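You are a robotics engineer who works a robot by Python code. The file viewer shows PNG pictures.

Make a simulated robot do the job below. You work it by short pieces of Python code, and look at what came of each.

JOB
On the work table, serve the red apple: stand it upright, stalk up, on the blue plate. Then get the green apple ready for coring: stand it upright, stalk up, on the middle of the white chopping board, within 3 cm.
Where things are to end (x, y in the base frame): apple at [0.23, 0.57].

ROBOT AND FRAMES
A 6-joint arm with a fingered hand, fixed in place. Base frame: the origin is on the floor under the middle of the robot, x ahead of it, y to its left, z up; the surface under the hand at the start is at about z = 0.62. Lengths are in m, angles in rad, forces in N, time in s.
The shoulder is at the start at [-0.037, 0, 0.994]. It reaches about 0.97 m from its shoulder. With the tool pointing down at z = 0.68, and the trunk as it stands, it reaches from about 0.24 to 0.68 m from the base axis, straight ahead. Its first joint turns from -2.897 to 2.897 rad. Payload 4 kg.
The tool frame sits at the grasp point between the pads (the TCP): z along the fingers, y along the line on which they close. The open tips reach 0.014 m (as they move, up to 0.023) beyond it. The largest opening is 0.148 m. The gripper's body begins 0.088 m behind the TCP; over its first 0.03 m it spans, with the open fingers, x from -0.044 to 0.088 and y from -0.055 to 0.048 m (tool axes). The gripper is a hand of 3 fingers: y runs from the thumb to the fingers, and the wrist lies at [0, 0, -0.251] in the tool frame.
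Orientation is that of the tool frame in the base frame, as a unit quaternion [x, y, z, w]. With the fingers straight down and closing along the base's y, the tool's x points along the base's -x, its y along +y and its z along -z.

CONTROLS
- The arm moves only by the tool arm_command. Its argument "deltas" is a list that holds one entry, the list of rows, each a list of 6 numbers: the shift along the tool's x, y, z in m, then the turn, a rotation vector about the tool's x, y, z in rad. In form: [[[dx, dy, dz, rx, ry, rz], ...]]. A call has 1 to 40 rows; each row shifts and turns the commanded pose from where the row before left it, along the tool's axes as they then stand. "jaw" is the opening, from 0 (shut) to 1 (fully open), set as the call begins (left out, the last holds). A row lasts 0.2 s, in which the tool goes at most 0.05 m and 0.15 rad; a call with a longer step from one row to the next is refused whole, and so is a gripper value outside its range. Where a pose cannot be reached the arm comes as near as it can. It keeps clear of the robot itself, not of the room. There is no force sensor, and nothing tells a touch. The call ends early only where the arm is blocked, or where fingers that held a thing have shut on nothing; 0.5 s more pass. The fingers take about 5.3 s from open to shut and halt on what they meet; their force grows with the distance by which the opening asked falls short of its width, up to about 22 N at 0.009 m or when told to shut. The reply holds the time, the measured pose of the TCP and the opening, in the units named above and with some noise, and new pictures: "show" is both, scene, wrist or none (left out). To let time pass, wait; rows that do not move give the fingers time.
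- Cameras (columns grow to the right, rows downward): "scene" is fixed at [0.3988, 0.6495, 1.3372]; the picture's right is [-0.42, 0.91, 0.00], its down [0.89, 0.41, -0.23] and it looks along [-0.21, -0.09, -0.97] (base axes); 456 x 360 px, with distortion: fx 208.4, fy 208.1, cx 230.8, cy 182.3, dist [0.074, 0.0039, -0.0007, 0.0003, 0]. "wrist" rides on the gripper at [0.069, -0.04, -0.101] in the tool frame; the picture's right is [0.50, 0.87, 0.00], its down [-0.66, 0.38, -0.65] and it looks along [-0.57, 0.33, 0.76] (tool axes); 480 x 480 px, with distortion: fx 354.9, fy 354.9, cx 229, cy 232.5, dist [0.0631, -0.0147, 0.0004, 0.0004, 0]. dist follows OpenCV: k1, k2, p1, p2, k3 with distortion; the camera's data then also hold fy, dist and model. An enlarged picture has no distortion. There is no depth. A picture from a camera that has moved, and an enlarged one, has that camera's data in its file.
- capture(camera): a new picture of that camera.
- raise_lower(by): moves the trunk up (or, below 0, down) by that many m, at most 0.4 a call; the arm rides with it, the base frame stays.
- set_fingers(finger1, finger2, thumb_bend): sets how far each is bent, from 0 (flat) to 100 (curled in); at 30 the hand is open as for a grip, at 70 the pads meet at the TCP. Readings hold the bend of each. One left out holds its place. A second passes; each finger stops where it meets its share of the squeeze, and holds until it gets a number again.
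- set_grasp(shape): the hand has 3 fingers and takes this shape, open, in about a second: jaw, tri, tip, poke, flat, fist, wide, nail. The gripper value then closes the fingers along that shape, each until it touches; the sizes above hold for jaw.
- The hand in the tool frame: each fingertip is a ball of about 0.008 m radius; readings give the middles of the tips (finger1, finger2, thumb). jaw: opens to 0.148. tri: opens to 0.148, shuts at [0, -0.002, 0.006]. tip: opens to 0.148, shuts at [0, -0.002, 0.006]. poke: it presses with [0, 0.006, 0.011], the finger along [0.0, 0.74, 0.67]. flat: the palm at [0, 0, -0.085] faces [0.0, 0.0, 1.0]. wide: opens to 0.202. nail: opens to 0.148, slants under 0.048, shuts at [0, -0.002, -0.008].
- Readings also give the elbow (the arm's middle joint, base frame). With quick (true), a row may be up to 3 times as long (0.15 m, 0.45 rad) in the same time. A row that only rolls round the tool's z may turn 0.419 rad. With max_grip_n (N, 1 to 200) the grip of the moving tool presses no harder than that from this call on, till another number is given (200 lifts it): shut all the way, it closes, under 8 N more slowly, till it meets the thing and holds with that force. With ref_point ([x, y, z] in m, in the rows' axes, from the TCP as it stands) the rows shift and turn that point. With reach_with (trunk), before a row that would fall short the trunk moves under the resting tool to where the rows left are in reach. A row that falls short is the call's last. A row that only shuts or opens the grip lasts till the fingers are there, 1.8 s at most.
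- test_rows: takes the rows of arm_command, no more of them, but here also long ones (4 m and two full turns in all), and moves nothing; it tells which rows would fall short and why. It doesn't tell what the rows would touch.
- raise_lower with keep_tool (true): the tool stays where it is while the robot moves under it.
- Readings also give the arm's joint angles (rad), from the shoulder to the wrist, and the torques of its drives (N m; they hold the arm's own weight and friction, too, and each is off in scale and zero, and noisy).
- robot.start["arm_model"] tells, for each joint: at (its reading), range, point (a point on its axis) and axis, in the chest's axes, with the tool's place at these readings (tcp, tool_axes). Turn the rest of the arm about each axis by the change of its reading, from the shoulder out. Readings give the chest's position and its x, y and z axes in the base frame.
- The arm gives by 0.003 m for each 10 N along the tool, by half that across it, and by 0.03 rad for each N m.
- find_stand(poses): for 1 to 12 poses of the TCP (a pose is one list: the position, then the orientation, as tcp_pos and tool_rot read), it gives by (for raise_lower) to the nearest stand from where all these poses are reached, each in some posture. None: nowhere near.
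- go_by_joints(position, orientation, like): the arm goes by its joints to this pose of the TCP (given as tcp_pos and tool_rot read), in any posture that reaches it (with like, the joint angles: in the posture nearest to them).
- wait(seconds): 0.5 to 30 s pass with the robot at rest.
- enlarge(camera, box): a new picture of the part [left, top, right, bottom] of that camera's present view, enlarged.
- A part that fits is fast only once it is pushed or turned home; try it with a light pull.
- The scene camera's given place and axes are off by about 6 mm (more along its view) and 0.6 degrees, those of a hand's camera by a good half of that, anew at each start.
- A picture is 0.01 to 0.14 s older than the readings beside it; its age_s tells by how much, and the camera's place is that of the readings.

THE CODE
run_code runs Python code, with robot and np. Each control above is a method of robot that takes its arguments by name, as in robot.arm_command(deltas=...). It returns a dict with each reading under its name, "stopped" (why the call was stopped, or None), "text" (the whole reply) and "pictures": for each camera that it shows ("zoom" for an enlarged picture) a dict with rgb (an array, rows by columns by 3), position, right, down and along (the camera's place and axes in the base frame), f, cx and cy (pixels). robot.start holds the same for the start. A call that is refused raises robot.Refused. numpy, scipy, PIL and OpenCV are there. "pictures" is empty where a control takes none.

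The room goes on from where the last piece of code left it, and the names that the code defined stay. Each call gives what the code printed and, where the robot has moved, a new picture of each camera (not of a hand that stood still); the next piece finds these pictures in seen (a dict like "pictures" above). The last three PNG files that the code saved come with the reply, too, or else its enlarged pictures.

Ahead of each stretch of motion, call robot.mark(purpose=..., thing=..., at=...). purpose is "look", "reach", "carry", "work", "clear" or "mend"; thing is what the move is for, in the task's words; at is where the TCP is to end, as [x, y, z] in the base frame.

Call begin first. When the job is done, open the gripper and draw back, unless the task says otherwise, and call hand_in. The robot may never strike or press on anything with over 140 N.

Request:
begin()

```text
The code runs in /workdir/runs/start0.
clock: 0.0
tcp_pos: [0.2877, 0.3364, 0.9025]
tool_rot: [-0.001, 1.0, -0.001, 0.0]
opening: 0.1478
shape: jaw
bend: [30.0, 30.0, 30.0]
fingertips: [[0.0715, 0.0414, 0.0055], [-0.0705, 0.0416, 0.0052], [0.0001, -0.0812, 0.0059]]
joint angles: [-0.864, 0.23, 0.0, 1.852, -0.188, 0.937, -0.606]
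joint torques: [-2.29, -16.15, 0.0, -5.95, -0.07, 0.04, -0.01]
elbow: [0.1108, 0.0933, 1.324]
trunk travel left (down, up): [-0.144, 0.173]
chest position: [-0.0668, -0.001, 1.0006]
chest axes: [[0.9801, 0.0004, -0.1984], [-0.0004, 1.0, 0.0], [0.1984, 0.0001, 0.9801]]
at 0 s; pictures: scene, wrist
```

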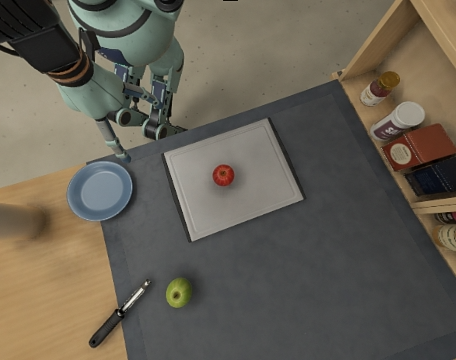

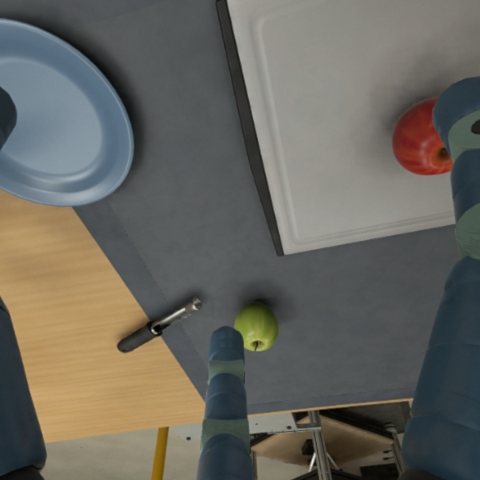

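```python
print(robot.start.keys())
for k,v in robot.start.items():
    if k not in('pictures',): print(k, v)
for c,p in robot.start['pictures'].items():
    print(c,{k:v for k,v in p.items() if k!='rgb'})
z1=robot.enlarge(camera='scene',box=[194,145,254,205])
z2=robot.enlarge(camera='scene',box=[149,262,209,322])
z3=robot.enlarge(camera='scene',box=[55,145,145,235])
print(z1['text'])
```

```text
dict_keys(['stopped', 'text', 'clock', 'tcp_pos', 'tool_rot', 'opening', 'shape', 'bend', 'fingertips', 'joint angles', 'joint torques', 'elbow', 'trunk travel left (down, up)', 'chest position', 'chest axes', 'pictures', 'arm_model'])
stopped None
text clock: 0.0
tcp_pos: [0.2877, 0.3364, 0.9025]
tool_rot: [-0.001, 1.0, -0.001, 0.0]
opening: 0.1478
shape: jaw
bend: [30.0, 30.0, 30.0]
fingertips: [[0.0715, 0.0414, 0.0055], [-0.0705, 0.0416, 0.0052], [0.0001, -0.0812, 0.0059]]
joint angles: [-0.864, 0.23, 0.0, 1.852, -0.188, 0.937, -0.606]
joint torques: [-2.29, -16.15, 0.0, -5.95, -0.07, 0.04, -0.01]
elbow: [0.1108, 0.0933, 1.324]
trunk travel left (down, up): [-0.144, 0.173]
chest position: [-0.0668, -0.001, 1.0006]
chest axes: [[0.9801, 0.0004, -0.1984], [-0.0004, 1.0, 0.0], [0.1984, 0.0001, 0.9801]]
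clock 0.0
tcp_pos [0.2877, 0.3364, 0.9025]
tool_rot [-0.001, 1.0, -0.001, 0.0]
opening 0.1478
shape jaw
bend [30.0, 30.0, 30.0]
fingertips [[0.0715, 0.0414, 0.0055], [-0.0705, 0.0416, 0.0052], [0.0001, -0.0812, 0.0059]]
joint angles [-0.864, 0.23, 0.0, 1.852, -0.188, 0.937, -0.606]
joint torques [-2.29, -16.15, 0.0, -5.95, -0.07, 0.04, -0.01]
elbow [0.1108, 0.0933, 1.324]
trunk travel left (down, up) [-0.144, 0.173]
chest position [-0.0668, -0.001, 1.0006]
chest axes [[0.9801, 0.0004, -0.1984], [-0.0004, 1.0, 0.0], [0.1984, 0.0001, 0.9801]]
arm_model {'at': [-0.86324, 0.23126, 0.0, 1.85162, -0.18832, 0.93637, -0.60563], 'range': [[-2.86234, 2.86234], [-1.46608, 2.05949], [0.0, 0.0], [0.03491, 2.56563], [-2.86234, 2.86234], [-2.00713, 2.00713], [-3.00197, 3.00197]], 'point': [[0.03, 0.0, -0.1675], [0.03, 0.0, 0.0], [0.0467, 0.0196, 0.1093], [0.1098, 0.0933, 0.3557], [0.1846, 0.1807, 0.3347], [0.3178, 0.3364, 0.2195], [0.3317, 0.3364, 0.1509]], 'axis': [[0.0, 0.0, -1.0], [-0.7599, 0.65, 0.0], [0.0, 0.0, 0.0], [-0.7599, 0.65, 0.0], [0.5667, 0.6625, -0.4899], [-0.8061, 0.5688, -0.1633], [0.1985, 0.0, -0.9801]], 'slides': [False, False, False, False, False, False, False], 'tcp': [0.3676, 0.3364, -0.0261], 'tool_axes': [[-0.9801, -0.0005, -0.1985], [-0.0005, 1.0, -0.0001], [0.1985, 0.0, -0.9801]]}
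scene {'position': array([0.3988, 0.6495, 1.3372]), 'right': array([-0.4173,  0.9088,  0.    ]), 'down': array([ 0.8851,  0.4064, -0.2269]), 'along': array([-0.2062, -0.0947, -0.9739]), 'f': 208.4, 'cx': 230.8, 'cy': 182.3, 'fy': 208.1, 'dist': array([ 0.074 ,  0.0039, -0.0007,  0.0003,  0.    ]), 'model': 'radial', 'age_s': 0.11}
wrist {'position': array([0.2189, 0.2958, 1.0029]), 'right': array([-0.5022,  0.8648, -0.0012]), 'down': array([0.6535, 0.3803, 0.6545]), 'along': array([ 0.5664,  0.3279, -0.7561]), 'f': 354.9, 'cx': 229.0, 'cy': 232.5, 'fy': 354.9, 'dist': array([ 0.0631, -0.0147,  0.0004,  0.0004,  0.    ]), 'model': 'radial', 'age_s': 0.102}
6.00 times; it has an f, cx and cy of its own
at 0 s; pictures: 002_zoom.png, 003_zoom.png, 004_zoom.png
```

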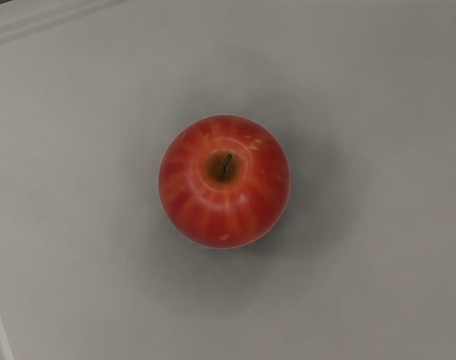

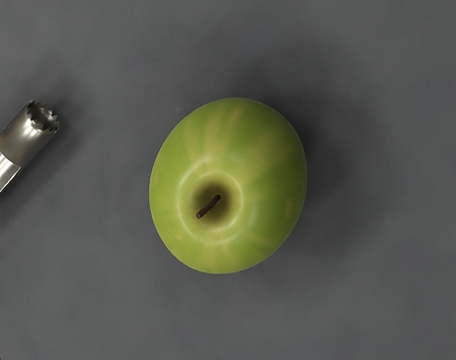

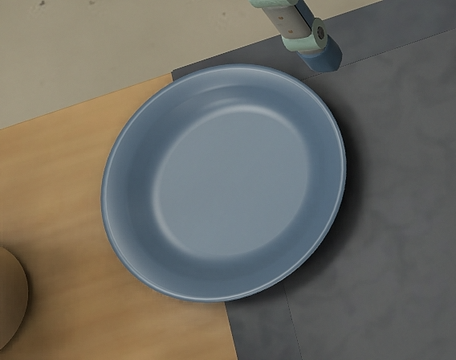

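```python
import cv2
from PIL import Image
from scipy.spatial.transform import Rotation as Rot
def ray(p,u,v):
    K=np.array([[p['f'],0,p['cx']],[0,p.get('fy',p['f']),p['cy']],[0,0,1.]])
    d=p.get('dist',None)
    d=np.zeros(5) if d is None else np.array(d,float)
    x,y=cv2.undistortPoints(np.array([[[u,v]]],float),K,d)[0,0]
    r=x*p['right']+y*p['down']+p['along']
    return np.array(p['position']),r/np.linalg.norm(r)
def onz(p,u,v,z):
    o,r=ray(p,u,v); return o+r*(z-o[2])/r[2]
def tri(*rays):
    A=np.zeros((3,3));b=np.zeros(3)
    for o,r in rays:
        M=np.eye(3)-np.outer(r,r);A+=M;b+=M@o
    x=np.linalg.solve(A,b)
    return x,[float(np.linalg.norm(np.cross(x-o,r))) for o,r in rays]
def proj(p,X):
    d=np.array(X)-p['position']
    c=np.array([d@p['right'],d@p['down'],d@p['along']])
    K=np.array([[p['f'],0,p['cx']],[0,p.get('fy',p['f']),p['cy']],[0,0,1.]])
    di=p.get('dist',None); di=np.zeros(5) if di is None else np.array(di,float)
    return cv2.projectPoints(c[None],np.zeros(3),np.zeros(3),K,di)[0][0,0]
S0=robot.start['pictures']['scene'];W0=robot.start['pictures']['wrist']
sr,sg,sp=[z['pictures']['zoom'] for z in (z1,z2,z3)]
wr=robot.enlarge(camera='wrist',box=[380,85,480,185])['pictures']['zoom']
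wg=robot.enlarge(camera='wrist',box=[216,285,296,365])['pictures']['zoom']
sb=robot.enlarge(camera='scene',box=[140,105,320,250])['pictures']['zoom']
for p in (sr,wr,wg,sb): print({k:v for k,v in p.items() if k!='rgb'},p['rgb'].shape)
```

```text
{'position': array([0.3988, 0.6495, 1.3372]), 'right': array([-0.4173,  0.9088,  0.    ]), 'down': array([ 0.8851,  0.4064, -0.2269]), 'along': array([-0.2062, -0.0947, -0.9739]), 'f': 1249.9, 'cx': 268.4, 'cy': 223.3, 'age_s': 0.11} (360, 456, 3)
{'position': array([0.2189, 0.2958, 1.0029]), 'right': array([-0.5022,  0.8648, -0.0012]), 'down': array([0.6535, 0.3803, 0.6545]), 'along': array([ 0.5664,  0.3279, -0.7561]), 'f': 1730.8, 'cx': -716.1, 'cy': 705.6, 'age_s': 0.102} (480, 480, 3)
{'position': array([0.2189, 0.2958, 1.0029]), 'right': array([-0.5022,  0.8648, -0.0012]), 'down': array([0.6535, 0.3803, 0.6545]), 'along': array([ 0.5664,  0.3279, -0.7561]), 'f': 2137.4, 'cx': 78.1, 'cy': -313.2, 'age_s': 0.102} (480, 480, 3)
{'position': array([0.3988, 0.6495, 1.3372]), 'right': array([-0.4173,  0.9088,  0.    ]), 'down': array([ 0.8851,  0.4064, -0.2269]), 'along': array([-0.2062, -0.0947, -0.9739]), 'f': 520.9, 'cx': 229.8, 'cy': 191.3, 'age_s': 0.11} (360, 456, 3)
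at 0 s; pictures: 005_zoom.png, 006_zoom.png, 007_zoom.png
```

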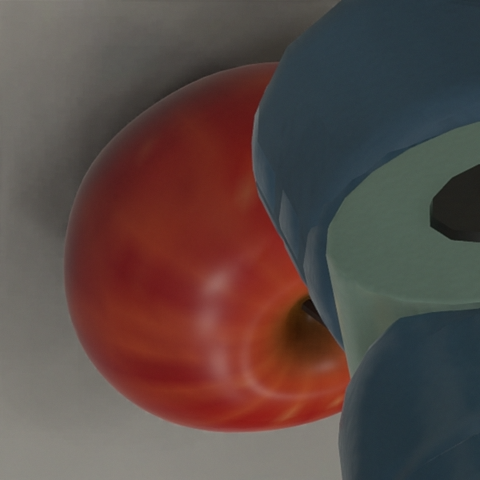

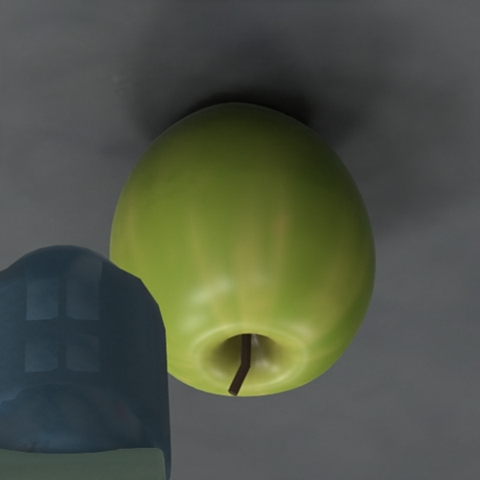

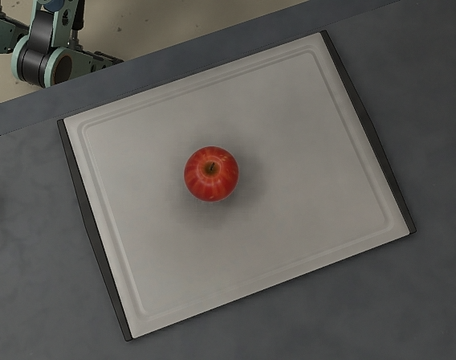

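```python
print('green stalk tip',tri(ray(sg,198,216),ray(wg,233,393)))
print('green centre',tri(ray(sg,228,186),ray(wg,243,250)))
print('red centre',tri(ray(sr,224.5,181.5),ray(wr,255,247)))
print('board corner',tri(ray(sb,133,339),ray(W0,285,254)))
print('board corner blk',tri(ray(sb,126,341),ray(W0,278,255)))
print('corer tip',tri(ray(sg,43,116),ray(W0,197,303)))
for z in (0.62,0.63,0.64):
    c=[onz(sb,*uv,z) for uv in [(57,121),(326,30),(416,232),(126,341)]]
    print(z,np.round(c,3),np.mean(c,0))
wb=robot.enlarge(camera='wrist',box=[240,210,320,290])['pictures']['zoom']
wp=robot.enlarge(camera='wrist',box=[0,10,210,220])['pictures']['zoom']
so=robot.enlarge(camera='scene',box=[0,130,180,290])['pictures']['zoom']
```

```text
green stalk tip (array([0.62224953, 0.57965553, 0.70759927]), [0.004152880599032281, 0.004152880599032402])
green centre (array([0.61888872, 0.58256476, 0.66625823]), [0.0034478034313994055, 0.003447803431399299])
red centre (array([0.25280633, 0.5511312 , 0.6733284 ]), [0.0061924523590361725, 0.006192452359036278])
board corner (array([0.48465327, 0.54684964, 0.63628852]), [0.004056856029752086, 0.004056856029752281])
board corner blk (array([0.49092178, 0.53947343, 0.63640223]), [0.004437728395037773, 0.0044377283950376226])
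corer tip (array([0.63545749, 0.48276553, 0.64703312]), [0.004154977159939128, 0.0041549771599391425])
0.62 [[ 0.256  0.307  0.62 ]
 [-0.044  0.608  0.62 ]
 [ 0.192  0.839  0.62 ]
 [ 0.489  0.54   0.62 ]] [0.2235338  0.57323091 0.62      ]
0.63 [[ 0.258  0.311  0.63 ]
 [-0.037  0.608  0.63 ]
 [ 0.195  0.836  0.63 ]
 [ 0.488  0.541  0.63 ]] [0.22597756 0.57429434 0.63      ]
0.64 [[ 0.26   0.316  0.64 ]
 [-0.031  0.609  0.64 ]
 [ 0.198  0.834  0.64 ]
 [ 0.487  0.543  0.64 ]] [0.22842131 0.57535777 0.64      ]
at 0 s; pictures: 008_zoom.png, 009_zoom.png, 010_zoom.png
```

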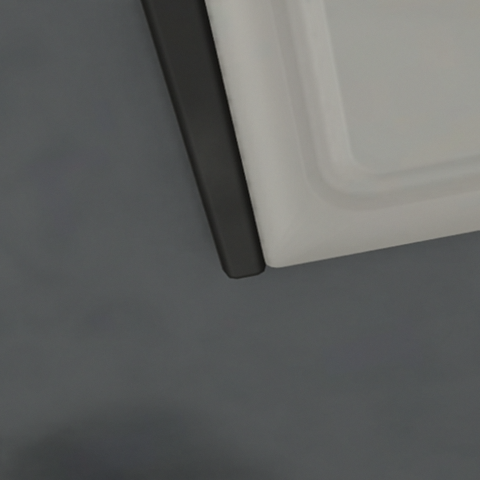

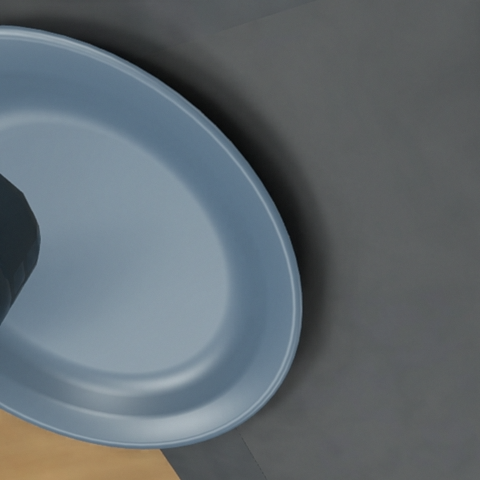

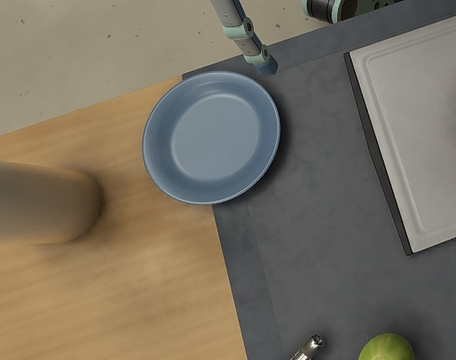

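```python
from scipy.optimize import least_squares
def fitc(P):
    P=np.array(P)[:,:2];A=np.c_[2*P,np.ones(len(P))];s=np.linalg.lstsq(A,(P**2).sum(1),rcond=None)[0]
    r=np.sqrt(s[2]+s[0]**2+s[1]**2);return s[:2],r,np.std(np.linalg.norm(P-s[:2],axis=1))
def cont(p,mask):
    m=cv2.morphologyEx(mask.astype(np.uint8),cv2.MORPH_OPEN,np.ones((3,3)))
    cs,_=cv2.findContours(m,cv2.RETR_EXTERNAL,cv2.CHAIN_APPROX_NONE)
    return max(cs,key=cv2.contourArea)[:,0,:].astype(float)
def bluem(p):
    a=p['rgb'].astype(int);return (a[...,2]-a[...,0]>22)&(a[...,2]>75)
cs=cont(sp,bluem(sp)); cs=cs[~((cs[:,0]>290)&(cs[:,1]<75))]
cw=cont(wp,bluem(wp)); cw=cw[cw[:,0]>45]
for z in (0.63,0.64,0.65,0.66):
    print(z,fitc([onz(sp,*q,z) for q in cs]),fitc([onz(wp,*q,z) for q in cw]))
for z in (0.625,0.63):
  print('floor',fitc([onz(sp,*q,z) for q in [(155,195),(250,109),(309,165),(215,259),(190,128),(280,229)]]))
  print('floor w',fitc([onz(wp,*q,z) for q in [(40,118),(140,153),(230,290),(140,378),(50,357),(200,218)]]))
print('cyl',[onz(so,*q,0.62) for q in [(102,200),(80,170),(65,242)]])
print('board corner',tri(ray(sb,133,339),ray(wb,269,267)),tri(ray(sb,126,341.5),ray(wb,227,278)))
def redm(p):
    a=p['rgb'].astype(int);return (a[...,0]-a[...,1]>25)&(a[...,0]>1.5*a[...,2])
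def greenm(p):
    a=p['rgb'].astype(int);return (a[...,1]-a[...,2]>18)&(a[...,1]>=a[...,0]-5)
def cone(p,c):
    R=np.array([ray(p,*q)[1] for q in c]);n=np.linalg.lstsq(R,np.ones(len(R)),rcond=None)[0]
    a=n/np.linalg.norm(n);an=np.arccos(R@a);return (np.array(p['position']),a),an.mean(),an.min(),an.max()
c1=cone(sr,cont(sr,redm(sr)));c=cont(wr,redm(wr));c2=cone(wr,c[(c[:,0]<245)|(c[:,1]>420)|(c[:,1]<66)])
X,e=tri(c1[0],c2[0]);print('red',X,e,[np.sin(np.array(k[1:]))*np.linalg.norm(X-k[0][0]) for k in (c1,c2)])
for k in (c1,c2):
    o,r=k[0];print(o+r*(0.67-o[2])/r[2])
g1=cone(sg,cont(sg,greenm(sg)));c=cont(wg,greenm(wg));g2=cone(wg,c[(c[:,0]>175)|(c[:,1]<250)])
X,e=tri(g1[0],g2[0]);print('green',X,e,[np.sin(np.array(k[1:]))*np.linalg.norm(X-k[0][0]) for k in (g1,g2)])
for k in (g1,g2):
    o,r=k[0];print(o+r*(0.665-o[2])/r[2])
sl=robot.enlarge(camera='scene',box=[0,0,240,190])['pictures']['zoom']
```

```text
0.63 (array([0.45470232, 0.19379795]), np.float64(0.100160725427477), np.float64(0.0025599017453822375)) (array([0.47553323, 0.19987706]), np.float64(0.10395556993708459), np.float64(0.00024266045592228))
0.64 (array([0.45391184, 0.2002417 ]), np.float64(0.09874442557697372), np.float64(0.002523704039706585)) (array([0.46865114, 0.20244941]), np.float64(0.10116780994949796), np.float64(0.00023615306906461634))
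0.65 (array([0.45312137, 0.20668545]), np.float64(0.09732812572647441), np.float64(0.0024875063340309236)) (array([0.46176905, 0.20502176]), np.float64(0.09838004996191321), np.float64(0.00022964568220695068))
0.66 (array([0.45233089, 0.2131292 ]), np.float64(0.0959118258759721), np.float64(0.002451308628355278)) (array([0.45488696, 0.20759411]), np.float64(0.09559228997432477), np.float64(0.0002231382953492879))
floor (array([0.45561522, 0.19667131]), np.float64(0.06476721416816887), np.float64(0.0015236076486962811))
floor w (array([0.47182832, 0.20099355]), np.float64(0.064630847893005), np.float64(0.000979978323052766))
floor (array([0.45521635, 0.19985039]), np.float64(0.06431251595019619), np.float64(0.0015129111614125437))
floor w (array([0.46848182, 0.20224794]), np.float64(0.06377571627229774), np.float64(0.0009670122166350188))
cyl [array([0.60801297, 0.09190622, 0.62      ]), array([0.58481352, 0.03539892, 0.62      ]), array([0.68065612, 0.0785716 , 0.62      ])]
board corner (array([0.48482636, 0.54674839, 0.63705072]), [0.004387947385831437, 0.0043879473858316]) (array([0.49161038, 0.53972936, 0.63814909]), [0.004892092800544659, 0.004892092800544619])
red [0.25329926 0.55121713 0.67571878] [0.0060537276559318514, 0.006053727655931802] [array([0.0359247 , 0.03521194, 0.03663143]), array([0.03597637, 0.03527762, 0.03692247])]
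[0.24618773 0.55237719 0.67      ]
[0.2594607  0.55275213 0.67      ]
green [0.61803599 0.58191    0.66613675] [0.0036490572973549382, 0.0036490572973549547] [array([0.03640572, 0.03564857, 0.03719257]), array([0.03437673, 0.02222428, 0.03842316])]
[0.61550146 0.58427787 0.665     ]
[0.62322031 0.58138754 0.665     ]
at 0 s; pictures: 011_zoom.png
```

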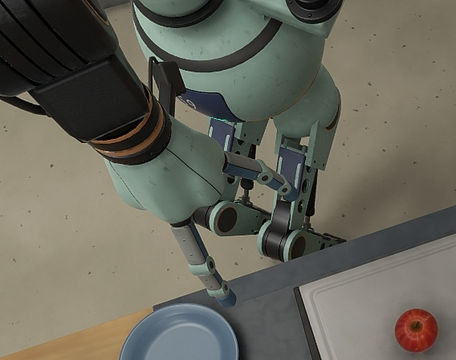

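```python
R0=Rot.from_quat([0,1,0,0])
def ori(tilt,az,yaw=0):
    # fingers lean outward toward azimuth az by tilt (deg); yaw about vertical first
    a=np.radians(az);ax=np.array([np.sin(a),-np.cos(a),0])
    return Rot.from_rotvec(ax*np.radians(tilt))*Rot.from_euler('z',yaw,degrees=True)*R0
def pose(p,R): return [float(x) for x in list(p)+list(R.as_quat())]
print(ori(30,42).as_matrix()[:,2])
print(robot.find_stand(poses=[pose([0.257,0.552,0.68],R0),pose([0.463,0.204,0.67],R0),pose([0.257,0.552,0.78],R0)])['text'])
for t in (0,10,20,25,30,35,40,45,50):
    r=robot.find_stand(poses=[pose([0.621,0.582,0.665],ori(t,42))])
    r2=robot.find_stand(poses=[pose([0.621,0.582,0.665],ori(t,42)),pose([0.23,0.572,0.68],ori(t,70,28))])
    print(t,r['text'],'|',r2['text'])
```

```text
[ 0.37157241  0.3345653  -0.8660254 ]
by: 0.0
0 by: None | by: None
10 by: None | by: None
20 by: None | by: None
25 by: None | by: None
30 by: None | by: None
35 by: None | by: None
40 by: None | by: None
45 by: None | by: None
50 by: -0.1 | by: -0.1
at 0 s; pictures: scene, wrist
```

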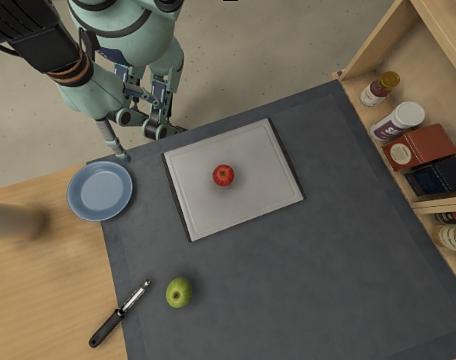

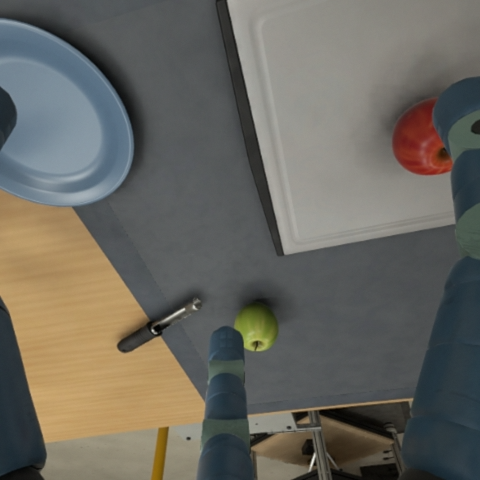

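```python
from scipy.spatial.transform import Slerp
AM=robot.start['arm_model']
state=robot.start
def fk(q,st=None,chest=None):
    st=st or state
    C=np.array(st['chest axes']).T;cp=np.array(st['chest position']) if chest is None else np.array(chest)
    R=np.eye(3);t=np.zeros(3)
    for i in range(7):
        ax=np.array(AM['axis'][i]);n=np.linalg.norm(ax)
        if n<.5: continue
        Ri=Rot.from_rotvec(ax/n*(q[i]-AM['at'][i])).as_matrix();p=np.array(AM['point'][i])
        t=t+R@(p-Ri@p);R=R@Ri
    return cp+C@(R@np.array(AM['tcp'])+t),Rot.from_matrix(C@R@np.array(AM['tool_axes']).T)
print(fk(state['joint angles'])[0],fk(state['joint angles'])[1].as_quat())
def ik(p,R,q0,chest=None):
    idx=[0,1,3,4,5,6]
    def f(x):
        q=np.zeros(7);q[idx]=x;a,b=fk(q,chest=chest)
        return np.r_[a-p,0.3*(b*R.inv()).as_rotvec(),1e-4*(x-np.array(q0)[idx])]
    s=least_squares(f,np.array(q0)[idx]);q=np.zeros(7);q[idx]=s.x
    return q,np.linalg.norm(s.fun[:6])
def cur(st=None):
    st=st or state
    return np.array(st['tcp_pos']),Rot.from_quat(st['tool_rot'])
def rows_of(P,Rs):
    out=[]
    for i in range(1,len(P)):
        out.append([float(x) for x in np.r_[Rs[i-1].inv().apply(P[i]-P[i-1]),(Rs[i-1].inv()*Rs[i]).as_rotvec()]])
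    return out
p0,Rc=cur()
G=np.array([0.621,0.582,0.665])
for t in (40,45,48,50,52,55):
    R=ori(t,42,12);p=G-0.012*R.as_matrix()[:,2]
    pm=np.array([0.5,0.48,0.78])
    print(t,robot.test_rows(deltas=[rows_of([p0,pm,p],[Rc,ori(t*0.7,42,12),R])])['text'])
    for dz in (0,-0.1,-0.14):
        q,e=ik(p,ori(t,42,-108),[-0.7,1.2,0,0.7,0,0.3,1.2],chest=np.array(state['chest position'])+[0,0,dz]);print('   ',dz,np.round(q,2),round(e,4))
```

```text
[0.28779897 0.33562211 0.90260798] [-8.51775583e-04  9.99999613e-01  2.13056439e-04  4.97580608e-05]
40 every row is in reach
fingertips at the last pose, as now bent (base frame): [[0.548, 0.611, 0.643], [0.666, 0.621, 0.722], [0.643, 0.506, 0.643]]
    0 [-0.71  1.43  0.    0.35 -0.16  0.51  1.08] 0.0
    -0.1 [-0.73  1.18  0.    0.59 -0.18  0.53  1.11] 0.0
    -0.14 [-0.73  1.12  0.    0.59 -0.18  0.58  1.1 ] 0.0
45 every row is in reach
fingertips at the last pose, as now bent (base frame): [[0.55, 0.613, 0.64], [0.662, 0.618, 0.727], [0.645, 0.507, 0.64]]
    0 [-0.71  1.32  0.    0.63 -0.25  0.26  1.18] 0.0
    -0.1 [-0.72  1.11  0.    0.78 -0.25  0.32  1.18] 0.0
    -0.14 [-0.73  1.05  0.    0.79 -0.24  0.37  1.17] 0.0
48 every row is in reach
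fingertips at the last pose, as now bent (base frame): [[0.551, 0.614, 0.639], [0.66, 0.616, 0.73], [0.646, 0.508, 0.638]]
    0 [-0.7   1.3   0.    0.71 -0.39  0.15  1.31] 0.0
    -0.1 [-0.72  1.09  0.    0.86 -0.34  0.22  1.27] 0.0
    -0.14 [-0.73  1.02  0.    0.88 -0.3   0.27  1.23] 0.0
50 every row is in reach
fingertips at the last pose, as now bent (base frame): [[0.552, 0.614, 0.637], [0.658, 0.614, 0.732], [0.646, 0.509, 0.637]]
    0 [-0.7   1.29  0.    0.76 -0.64  0.09  1.56] 0.0
    -0.1 [-0.72  1.08  0.    0.9  -0.46  0.15  1.39] 0.0
    -0.14 [-0.73  1.01  0.    0.92 -0.38  0.2   1.31] 0.0
52 every row is in reach
fingertips at the last pose, as now bent (base frame): [[0.552, 0.615, 0.636], [0.656, 0.612, 0.733], [0.647, 0.509, 0.636]]
    0 [-0.7   1.28  0.    0.8   1.61 -0.05 -0.69] 0.0
    -0.1 [-0.72  1.07  0.    0.94 -0.74  0.09  1.66] 0.0
    -0.14 [-0.73  1.    0.    0.97 -0.54  0.13  1.46] 0.0
55 every row is in reach
fingertips at the last pose, as now bent (base frame): [[0.553, 0.616, 0.635], [0.653, 0.61, 0.736], [0.648, 0.51, 0.635]]
    0 [-0.7   1.28  0.    0.84  0.37 -0.1   0.55] 0.0
    -0.1 [-0.72  1.06  0.    1.    1.08 -0.06 -0.15] 0.0
    -0.14 [-0.72  0.99  0.    1.02  1.86 -0.06 -0.93] 0.0
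at 0 s; pictures: scene, wrist
```

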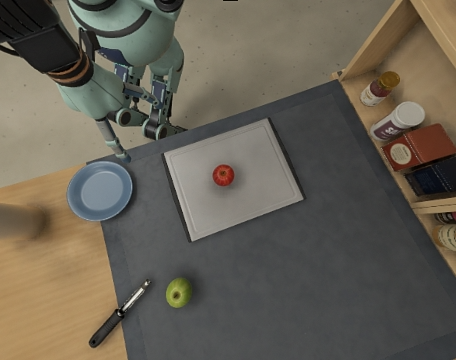

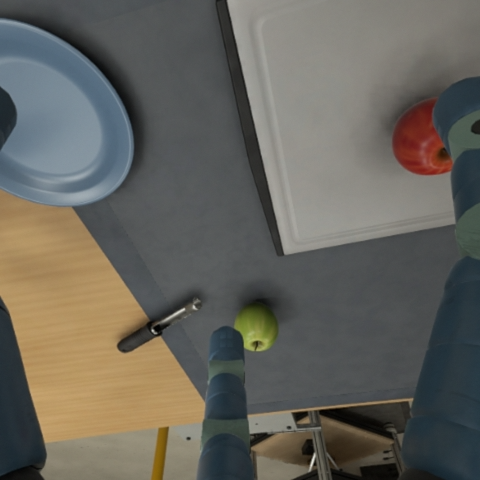

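```python
from math import comb
def bez(ctrl,n=400):
    ctrl=np.array(ctrl,float);k=len(ctrl)-1;t=np.linspace(0,1,n)[:,None]
    return sum(comb(k,i)*t**i*(1-t)**(k-i)*ctrl[i] for i in range(k+1))
def sm(x): x=np.clip(x,0,1);return x*x*(3-2*x)
def timed(P,Rs,vmax=0.04,wmax=0.12,v0=0.008,v1=0.006,acc=0.009,dec=0.006):
    P=np.array(P);dl=np.linalg.norm(np.diff(P,axis=0),axis=1)
    da=(Rs[:-1].inv()*Rs[1:]).magnitude()
    ds=np.maximum(np.maximum(dl,da*vmax/wmax),1e-9);s=np.r_[0,np.cumsum(ds)];sm_=(s[1:]+s[:-1])/2
    v=np.minimum(vmax,np.minimum(np.sqrt(v0**2+2*acc*sm_),np.sqrt(v1**2+2*dec*(s[-1]-sm_))))
    T=np.r_[0,np.cumsum(ds/v)];n=int(np.ceil(T[-1]));tt=np.linspace(0,T[-1],n+1)
    return np.c_[[np.interp(tt,T,P[:,i]) for i in range(3)]].T,Slerp(T,Rs)(tt)
def turn(P,Ra,Rb,a=0,b=1):
    s=np.r_[0,np.cumsum(np.linalg.norm(np.diff(P,axis=0),axis=1))];s/=s[-1]
    return Slerp([0,1],Rot.concatenate([Ra,Rb]))(sm((s-a)/(b-a)))
def go(P,Rs,**kw):
    global state,cmd
    r=robot.arm_command(deltas=[rows_of(P,Rs)],**kw);state=r;cmd=(P[-1],Rs[-1]);print(r['text']);print('stopped',r['stopped'],'aim',np.round(P[-1],4));return r
p0,Rc=cur()
pre=np.array([0.257,0.552,0.775])
P=bez([p0,[0.275,0.45,0.89],[0.257,0.552,0.85],pre])
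P,Rs=timed(P,turn(P,Rc,R0));print(len(P))
print(robot.test_rows(deltas=[rows_of(P,Rs)])['text'])
robot.mark(purpose='reach',thing='red apple',at=[0.257,0.552,0.68])
r=go(P,Rs,jaw=0.75,show='both')
W1=r['pictures']['wrist']
u,v=proj(W1,[0.257,0.552,0.67]);print(u,v)
wr1=robot.enlarge(camera='wrist',box=[int(u-90),int(max(0,v-90)),int(u+90),int(max(0,v-90))+180])['pictures']['zoom']
```

```text
12
every row is in reach
fingertips at the last pose, as now bent (base frame): [[0.187, 0.594, 0.769], [0.329, 0.593, 0.769], [0.258, 0.47, 0.768]]
clock: 2.6
tcp_pos: [0.2581, 0.5529, 0.7755]
tool_rot: [-0.001, 1.0, -0.001, 0.0]
opening: 0.1077
shape: jaw
bend: [40.0, 40.0, 41.0]
fingertips: [[0.0552, 0.0306, 0.0064], [-0.0548, 0.0314, 0.0065], [-0.0001, -0.0627, 0.0052]]
joint angles: [-1.098, 0.826, 0.0, 1.26, -0.215, 0.976, -0.361]
joint torques: [-4.31, -25.17, 0.3, -6.08, -0.04, -0.06, 0.0]
elbow: [0.1429, 0.2685, 1.1893]
joints allow a turn about the tool's z of: [3.316, -2.618]
trunk travel left (down, up): [-0.144, 0.173]
chest position: [-0.0668, -0.001, 1.0006]
chest axes: [[0.9801, 0.0, -0.1984], [0.0, 1.0, 0.0], [0.1984, 0.0, 0.9801]]
stopped None aim [0.257 0.552 0.775]
231.7123326011894 104.7994857079762
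at 3 s; pictures: scene, wrist, 041_zoom.png
```

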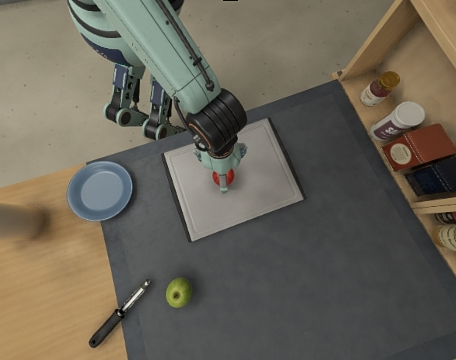

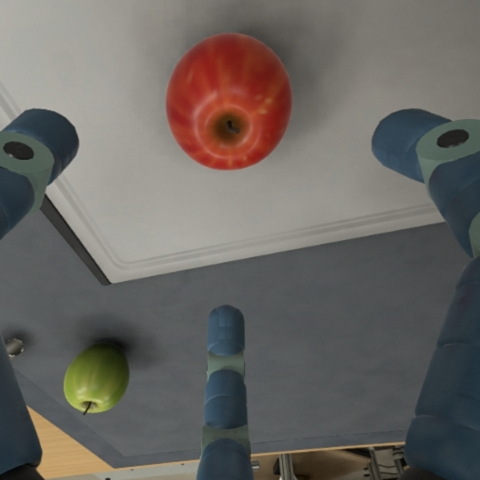

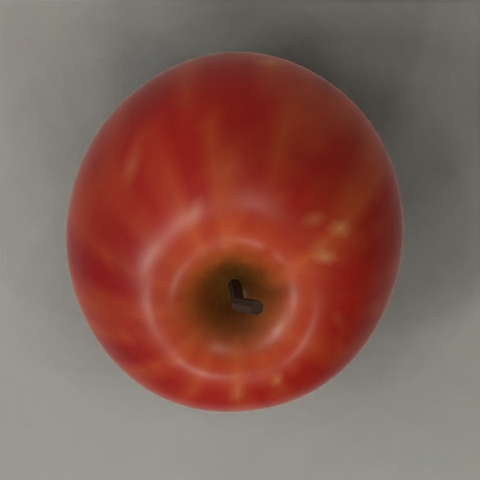

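```python
c3=cone(wr1,cont(wr1,redm(wr1)))
for ks in ((c2,c3),(c1,c2,c3)):
    X,e=tri(*[k[0] for k in ks]);print('red',X,e,[np.sin(np.array(k[1:]))*np.linalg.norm(X-k[0][0]) for k in ks])
wg1=robot.enlarge(camera='wrist',box=[47,328,147,428])['pictures']['zoom']
wb1=robot.enlarge(camera='wrist',box=[70,235,150,315])['pictures']['zoom']
W1=robot.capture(camera='wrist')['pictures']['wrist']
g3=cone(wg1,cont(wg1,greenm(wg1)))
c=cont(wg,greenm(wg));g2=cone(wg,c[(c[:,0]>180)|(c[:,1]<240)])
for ks in ((g2,g3),(g1,g2,g3)):
    X,e=tri(*[k[0] for k in ks]);print('green',X,e,[np.sin(np.array(k[1:]))*np.linalg.norm(X-k[0][0]) for k in ks])
p,R=cur()
for f in state['fingertips']: print(proj(W1,p+R.apply(f)))
print(W1['position'],wr1['position'])
```

```text
red [0.25866619 0.55089303 0.67192676] [0.000610968101584654, 0.0006109681015846889] [array([0.03625819, 0.03555396, 0.03721169]), array([0.03599795, 0.03543893, 0.03669439])]
red [0.25427379 0.55032357 0.67762027] [0.0070231112195469885, 0.005215201928381766, 0.001964130729723256] [array([0.03582415, 0.03511339, 0.03652891]), array([0.03580712, 0.03511166, 0.03674877]), array([0.03488548, 0.03434373, 0.03556039])]
green [0.62326834 0.581529   0.66483542] [3.491038375394177e-05, 3.4910383753923735e-05] [array([0.03456289, 0.02241459, 0.03875266]), array([0.03487913, 0.02424883, 0.03742566])]
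green [0.61769631 0.58138753 0.66699002] [0.004028620675585981, 0.0032105487911845173, 0.0008783213868677036] [array([0.03636145, 0.03560523, 0.03714735]), array([0.0342728 , 0.02222647, 0.03842741]), array([0.03445706, 0.02395539, 0.03697277])]
[408.13409208 126.42472424]
[232.13894219 312.03492223]
[ 60.61211748 132.29889871]
[0.1887 0.5106 0.8761] [0.1887 0.5106 0.8761]
at 3 s; pictures: 043_zoom.png, 044_zoom.png
```

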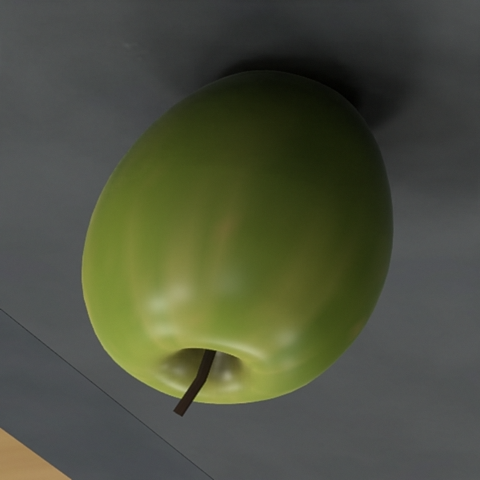

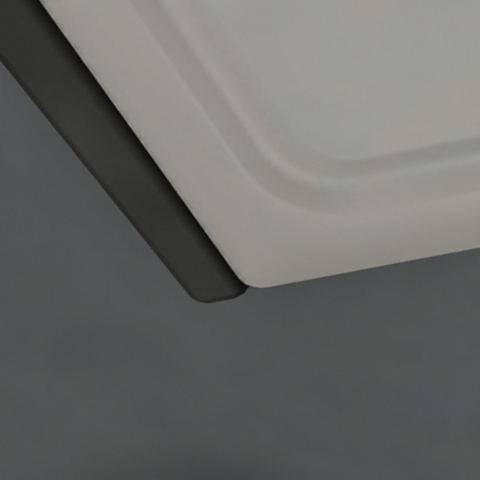

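```python
print('board corner',tri(ray(wb,270,266),ray(wb1,252,286)))
print('blk',tri(ray(wb,229,277),ray(wb1,197,301)))
print('mat scratch',tri(ray(wg,119,79),ray(wg1,130,46)),tri(ray(wg,119,79),ray(wg1,130,46),ray(sg,178,110)))
print('stalk',tri(ray(wg,233,393),ray(wg1,178,414)))
# mat edge line against wood seen in both wrist views
for z in (0.615,0.62,0.625,0.63):
    a,b=onz(W0,75,208,z),onz(W0,200,394,z);c=onz(wg1,0,427,z);d=onz(wg1,71,479,z)
    n=np.cross(b-a,[0,0,1]);n/=np.linalg.norm(n);print(z,(c-a)@n,(d-a)@n)
Image.fromarray(np.hstack([np.clip(wg['rgb']*2.0,0,255),np.clip(wg1['rgb']*2.0,0,255)]).astype(np.uint8)).save('g.png')
```

```text
board corner (array([0.49135263, 0.54735598, 0.63206021]), [0.000753716571192522, 0.0007537165711926328])
blk (array([0.4986313 , 0.54024742, 0.63308866]), [0.0007630666433723352, 0.0007630666433724022])
mat scratch (array([0.61982777, 0.5410141 , 0.62512113]), [0.0008284199437491624, 0.0008284199437492571]) (array([0.61037332, 0.53978965, 0.63044427]), [0.004268011409608997, 0.0005670565248565862, 0.0038085151751757543])
stalk (array([0.63052488, 0.58040344, 0.70417412]), [0.0007705730636994195, 0.0007705730636993032])
0.615 0.012519671684903356 0.012968938141664645
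0.62 0.007225171127513173 0.007665834243470885
0.625 0.0019306705701230746 0.002362730345277124
0.63 -0.0033638299872671643 -0.002940373552916663
at 3 s; pictures: g.png
```

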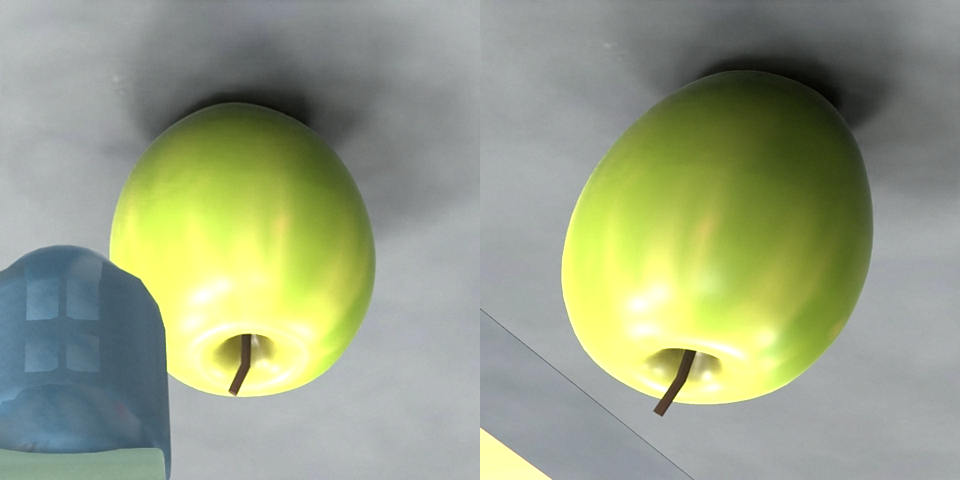

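```python
gr=np.array([0.2565,0.5515,0.672])
p0,Rc=cmd
P=bez([p0,gr]);P,Rs=timed(P,turn(P,Rc,R0),vmax=0.03);print(len(P))
r=go(P,Rs,jaw=0.68,show='wrist')
W2=r['pictures']['wrist']
c4=cone(W2,cont(W2,redm(W2)));X,e=tri(c2[0],c3[0],c4[0]);print(X,e,np.sin(c4[1])*np.linalg.norm(X-c4[0][0]))
Image.fromarray(W2['rgb']).save('before.png')
if r['stopped'] is None and np.linalg.norm(X[:2]-np.array(r['tcp_pos'])[:2])<0.006:
    r=robot.arm_command(deltas=[[[0]*6]],jaw=0,max_grip_n=10);state=r;print(r['text'])
```

```text
7
clock: 4.3
tcp_pos: [0.257, 0.5535, 0.6715]
tool_rot: [0.0, 1.0, -0.001, 0.0]
opening: 0.0987
shape: jaw
bend: [43.0, 43.0, 44.0]
fingertips: [[0.0501, 0.0283, 0.0058], [-0.0501, 0.0294, 0.0058], [-0.0006, -0.0579, 0.0064]]
joint angles: [-1.068, 0.998, 0.0, 1.241, -0.241, 0.82, -0.346]
joint torques: [-5.04, -26.46, 0.03, -5.55, 0.01, 0.04, -0.05]
elbow: [0.1578, 0.293, 1.1281]
joints allow a turn about the tool's z of: [3.316, -2.618]
trunk travel left (down, up): [-0.144, 0.173]
chest position: [-0.0669, -0.0011, 1.0006]
chest axes: [[0.9801, 0.0, -0.1983], [0.0, 1.0, 0.0001], [0.1983, -0.0001, 0.9801]]
stopped None aim [0.2565 0.5515 0.672 ]
[0.25874796 0.55161772 0.67067394] [0.0007658370511643895, 0.0007397117847591044, 0.0005350570967043219] 0.0361212584279191
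clock: 6.3
tcp_pos: [0.2568, 0.5537, 0.6716]
tool_rot: [-0.001, 1.0, -0.001, 0.0]
opening: 0.0676
shape: jaw
bend: [51.0, 53.0, 51.0]
fingertips: [[0.0369, 0.021, 0.0065], [-0.0344, 0.0184, 0.0063], [0.0004, -0.0421, 0.006]]
joint angles: [-1.07, 0.998, 0.0, 1.241, -0.241, 0.82, -0.346]
joint torques: [-4.65, -25.85, 0.4, -5.54, 0.01, 0.12, 0.0]
elbow: [0.1578, 0.293, 1.1281]
joints allow a turn about the tool's z of: [3.316, -2.618]
trunk travel left (down, up): [-0.144, 0.173]
chest position: [-0.0668, -0.001, 1.0006]
chest axes: [[0.9801, 0.0, -0.1984], [0.0, 1.0, 0.0], [0.1984, 0.0, 0.9801]]
at 6 s; pictures: scene, wrist, before.png
```

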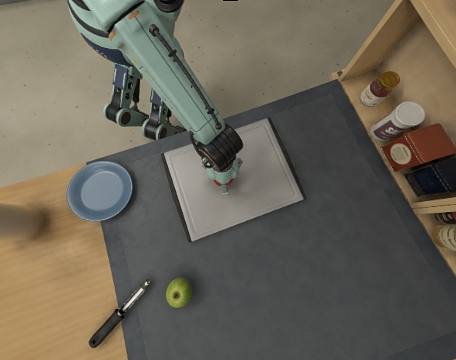

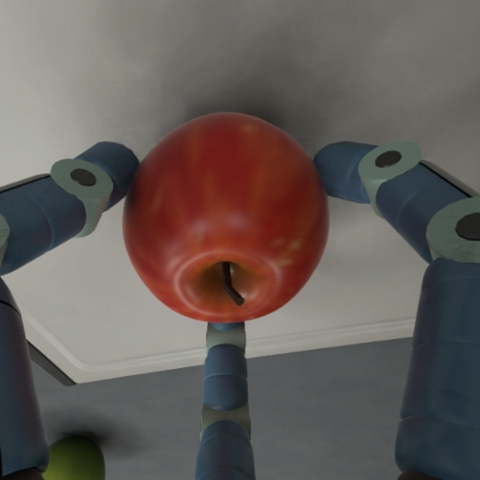

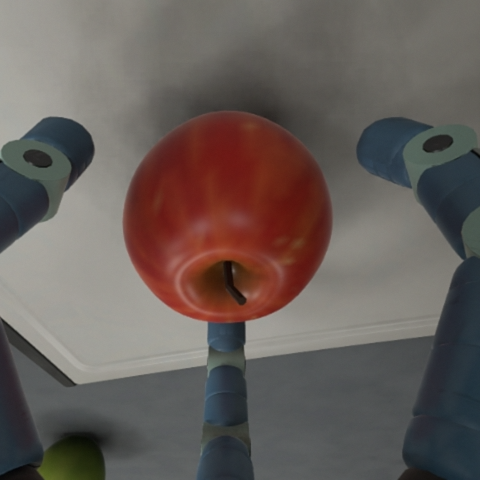

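```python
W3=seen['wrist']
robot.mark(purpose='carry',thing='red apple',at=[0.464,0.204,0.666])
p0,Rc=cmd
Rp=Rot.from_euler('z',-45,degrees=True)*R0
ab=np.array([0.464,0.203,0.72])
P=bez([p0,p0+[0,0,0.11],[0.30,0.51,0.80],[0.45,0.28,0.80],ab+[0,0,0.06],ab])
P,Rs=timed(P,turn(P,Rc,Rp,0.08,0.95),v0=0.006,acc=0.007);print(len(P))
t=robot.test_rows(deltas=[rows_of(P,Rs)])['text'];print(t)
if t.startswith('every row'):
    r=go(P,Rs)
```

```text
18
every row is in reach
fingertips at the last pose, as now bent (base frame): [[0.453, 0.244, 0.713], [0.502, 0.193, 0.713], [0.435, 0.174, 0.713]]
clock: 10.2
tcp_pos: [0.4636, 0.2029, 0.7198]
tool_rot: [0.383, 0.924, 0.0, 0.001]
opening: 0.0677
shape: jaw
bend: [52.0, 54.0, 51.0]
fingertips: [[0.0377, 0.0201, 0.0068], [-0.0332, 0.0179, 0.0057], [0.0, -0.0432, 0.0062]]
joint angles: [-0.389, 0.639, 0.0, 1.663, -0.124, 0.658, -0.305]
joint torques: [-2.12, -23.23, 0.16, -5.24, -0.09, 0.01, 0.03]
elbow: [0.2477, 0.0965, 1.2202]
joints allow a turn about the tool's z of: [3.316, -2.618]
trunk travel left (down, up): [-0.144, 0.173]
chest position: [-0.0668, -0.001, 1.0006]
chest axes: [[0.9801, 0.0, -0.1984], [0.0, 1.0, 0.0], [0.1984, 0.0, 0.9801]]
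stopped None aim [0.464 0.203 0.72 ]
at 10 s; pictures: scene, wrist
```

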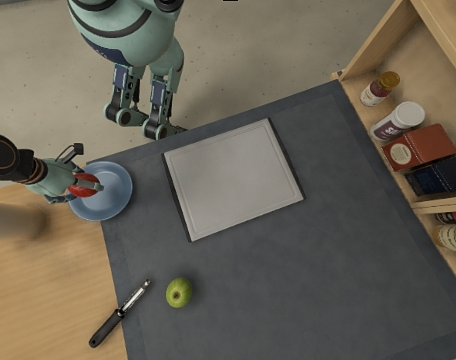

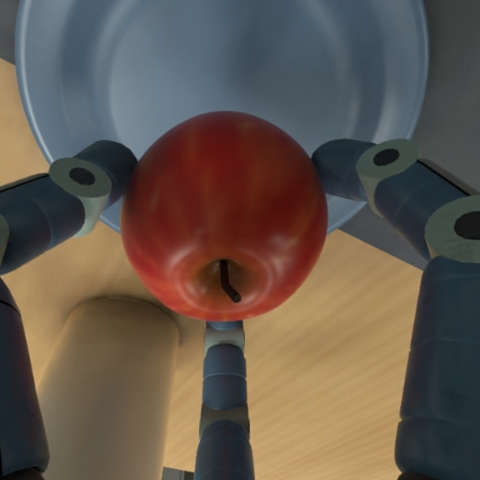

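```python
W4=seen['wrist']
rim=[(19,2),(15,40),(17,80),(25,112),(38,143),(49,162),(110,225),(335,229),(358,213),(417,132),(427,92),(430,50),(425,5)]
for z in (0.635,0.64,0.645,0.65,0.655):
    print(z,fitc([onz(W4,*q,z) for q in rim]),fitc([onz(wp,*q,z) for q in cw]))
for z in (0.615,0.62,0.625,0.63):
    a,b=onz(wp,160,449,z),onz(W0,200,394,z);c=onz(W4,340,230,z);d=onz(W4,422,271,z)
    n=np.cross(b-a,[0,0,1]);n/=np.linalg.norm(n);print('mat edge',z,(c-a)@n,(d-a)@n)
print('board corner',tri(ray(wb,270,266),ray(wb1,252,286),ray(W2,77,384)))
wp4=robot.enlarge(camera='wrist',box=[0,0,260,260])['pictures']['zoom']
wp5=robot.enlarge(camera='wrist',box=[200,0,460,260])['pictures']['zoom']
sp4=robot.enlarge(camera='scene',box=[50,150,140,230])['pictures']['zoom']
```

```text
0.635 (array([0.46818686, 0.19843625]), np.float64(0.10352449158794903), np.float64(0.0004526466551297969)) (array([0.47209219, 0.20116323]), np.float64(0.10256168994329055), np.float64(0.00023940676249344607))
0.64 (array([0.46599581, 0.19910954]), np.float64(0.10070979632998298), np.float64(0.00044033978576791616)) (array([0.46865114, 0.20244941]), np.float64(0.10116780994949796), np.float64(0.00023615306906461634))
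0.645 (array([0.46380476, 0.19978284]), np.float64(0.09789510107201807), np.float64(0.00042803291640605283)) (array([0.46521009, 0.20373558]), np.float64(0.09977392995570476), np.float64(0.00023289937563578236))
0.65 (array([0.4616137 , 0.20045613]), np.float64(0.09508040581405486), np.float64(0.00041572604704417606)) (array([0.46176905, 0.20502176]), np.float64(0.09838004996191321), np.float64(0.00022964568220695068))
0.655 (array([0.45942265, 0.20112943]), np.float64(0.09226571055608832), np.float64(0.00040341917768229934)) (array([0.458328  , 0.20630793]), np.float64(0.09698616996812068), np.float64(0.00022639198877811938))
mat edge 0.615 -1.6405415332978521e-06 0.0005067637320012718
mat edge 0.62 0.0009306208999694613 0.0014265581731720779
mat edge 0.625 0.00186288234147226 0.002346352614343026
mat edge 0.63 0.002795143782975098 0.0032661470555139156
board corner (array([0.49144235, 0.54735861, 0.63190009]), [0.0008217384230907809, 0.0006881165355469458, 0.00013799613837585321])
at 10 s; pictures: 052_zoom.png, 053_zoom.png, 054_zoom.png
```

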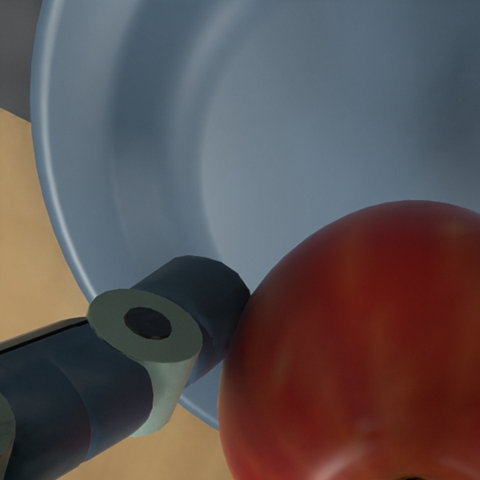

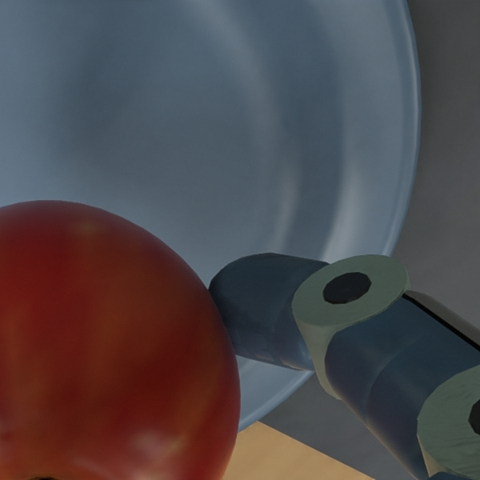

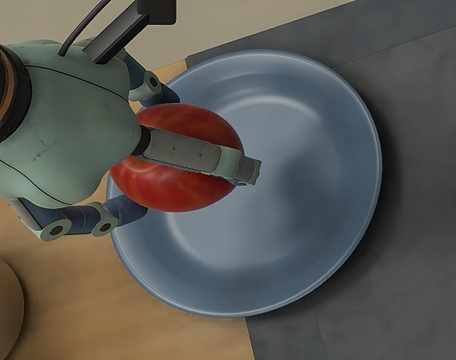

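```python
def blob(p,m):
    c=cont(p,m(p)).astype(np.float32);M=cv2.moments(cv2.convexHull(c));return np.round([M['m10']/M['m00'],M['m01']/M['m00'],np.sqrt(M['m00']/np.pi)],1)
print(blob(W2,redm),blob(W3,redm),blob(W4,redm))
p0,Rc=cmd
P=bez([p0,[0.464,0.201,0.667]]);P,Rs=timed(P,turn(P,Rc,Rc),vmax=0.02,v1=0.003,dec=0.003);print(len(P))
r=go(P,Rs,show='wrist');print(blob(r['pictures']['wrist'],redm))
```

```text
[227.4 218.1 104.2] [225.9 219.1 102.7] [228.1 309.2 185.1]
7
clock: 11.8
tcp_pos: [0.4642, 0.2006, 0.666]
tool_rot: [0.383, 0.924, 0.0, 0.001]
opening: 0.0676
shape: jaw
bend: [52.0, 54.0, 51.0]
fingertips: [[0.0367, 0.0204, 0.0057], [-0.0341, 0.0183, 0.0066], [0.0, -0.0432, 0.0062]]
joint angles: [-0.379, 0.745, 0.0, 1.644, -0.138, 0.571, -0.298]
joint torques: [-1.26, -23.43, 0.42, -4.81, 0.07, 0.0, -0.04]
elbow: [0.2697, 0.1048, 1.1851]
joints allow a turn about the tool's z of: [3.316, -2.618]
trunk travel left (down, up): [-0.144, 0.173]
chest position: [-0.0669, -0.001, 1.0006]
chest axes: [[0.9801, 0.0, -0.1983], [0.0, 1.0, 0.0], [0.1983, 0.0, 0.9801]]
stopped None aim [0.464 0.201 0.667]
[223.8 219.4 102. ]
at 12 s; pictures: scene, wrist
```

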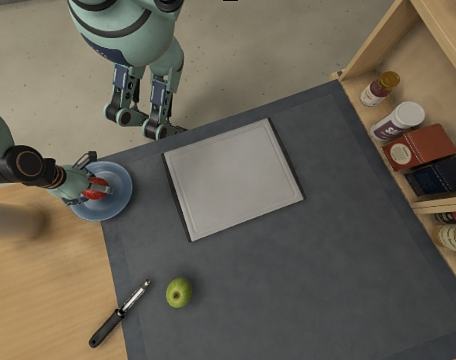

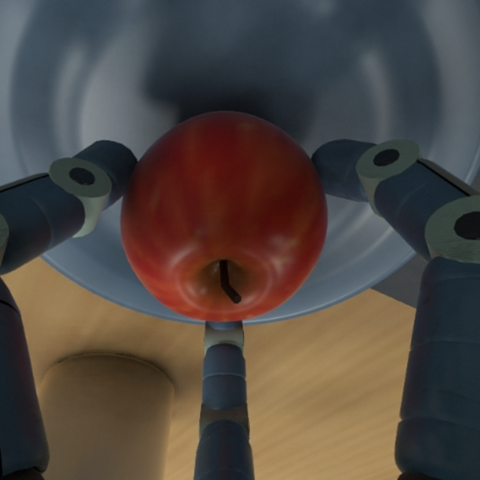

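```python
def shift(A,B,box=(170,230,290,315)):
    l,t,r_,b=box
    a=cv2.cvtColor(A['rgb'],cv2.COLOR_RGB2GRAY).astype(np.float32);b_=cv2.cvtColor(B['rgb'],cv2.COLOR_RGB2GRAY).astype(np.float32)
    a=a-cv2.GaussianBlur(a,(0,0),4);b_=b_-cv2.GaussianBlur(b_,(0,0),4)
    w=np.array([[1,0,l],[0,1,t]],np.float32)
    cc,w=cv2.findTransformECC(a[t:b,l:r_].copy(),b_,w,cv2.MOTION_TRANSLATION,(3,100,1e-5),None,3)
    return np.round([w[0,2]-l,w[1,2]-t,cc],2)
W5=seen['wrist']
print(shift(W3,W4),shift(W4,W5))
print('board pts',onz(W2,77,384,0.632))
for z in (0.615,0.62,0.625,0.63):
    a=onz(W4,340,230,z);b=onz(W4,422,271,z);c=onz(W5,369,288,z);d=onz(W5,416,308,z)
    n=np.cross(b-a,[0,0,1]);n/=np.linalg.norm(n);print('mat edge',z,(c-a)@n,(d-a)@n)
sp5=robot.enlarge(camera='scene',box=[66,160,132,220])['pictures']['zoom']
```

```text
[-1.1  -2.41  0.52] [-0.27  0.29  0.91]
board pts [0.49097216 0.54722018 0.632     ]
mat edge 0.615 0.0019059150899836607 0.0010616784437199698
mat edge 0.62 0.0009697440191797424 0.00015338837180205978
mat edge 0.625 3.3572948375933744e-05 -0.0007549017001159567
mat edge 0.63 -0.0009025981224280255 -0.001663191772034025
at 12 s; pictures: 057_zoom.png
```

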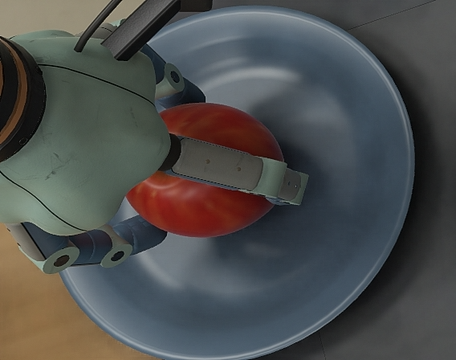

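```python
p0,Rc=cmd
P=np.array([p0,p0-[0,0,0.0015],p0-[0,0,0.0025]])
r=go(P,Rot.concatenate([Rc]*3),show='wrist');W6=r['pictures']['wrist'];print(shift(W5,W6),shift(W5,W6,(205,250,255,310)),shift(W3,W6,(205,250,255,310)))
```

```text
clock: 12.5
tcp_pos: [0.4639, 0.2004, 0.6655]
tool_rot: [0.383, 0.924, 0.0, 0.001]
opening: 0.0676
shape: jaw
bend: [52.0, 54.0, 51.0]
fingertips: [[0.0367, 0.0204, 0.0057], [-0.0341, 0.0183, 0.0066], [0.0, -0.0432, 0.0062]]
joint angles: [-0.377, 0.747, 0.0, 1.644, -0.138, 0.569, -0.298]
joint torques: [-1.25, -20.8, -0.1, -2.61, -0.05, 0.3, 0.02]
elbow: [0.2697, 0.1048, 1.1851]
joints allow a turn about the tool's z of: [3.316, -2.618]
trunk travel left (down, up): [-0.144, 0.173]
chest position: [-0.067, -0.0011, 1.0006]
chest axes: [[0.9802, 0.0, -0.1981], [0.0, 1.0, 0.0001], [0.1981, -0.0001, 0.9802]]
stopped None aim [0.464  0.201  0.6645]
[0.09 1.61 0.98] [0.11 1.76 0.98] [-2.63  0.29  0.71]
at 12 s; pictures: scene, wrist
```

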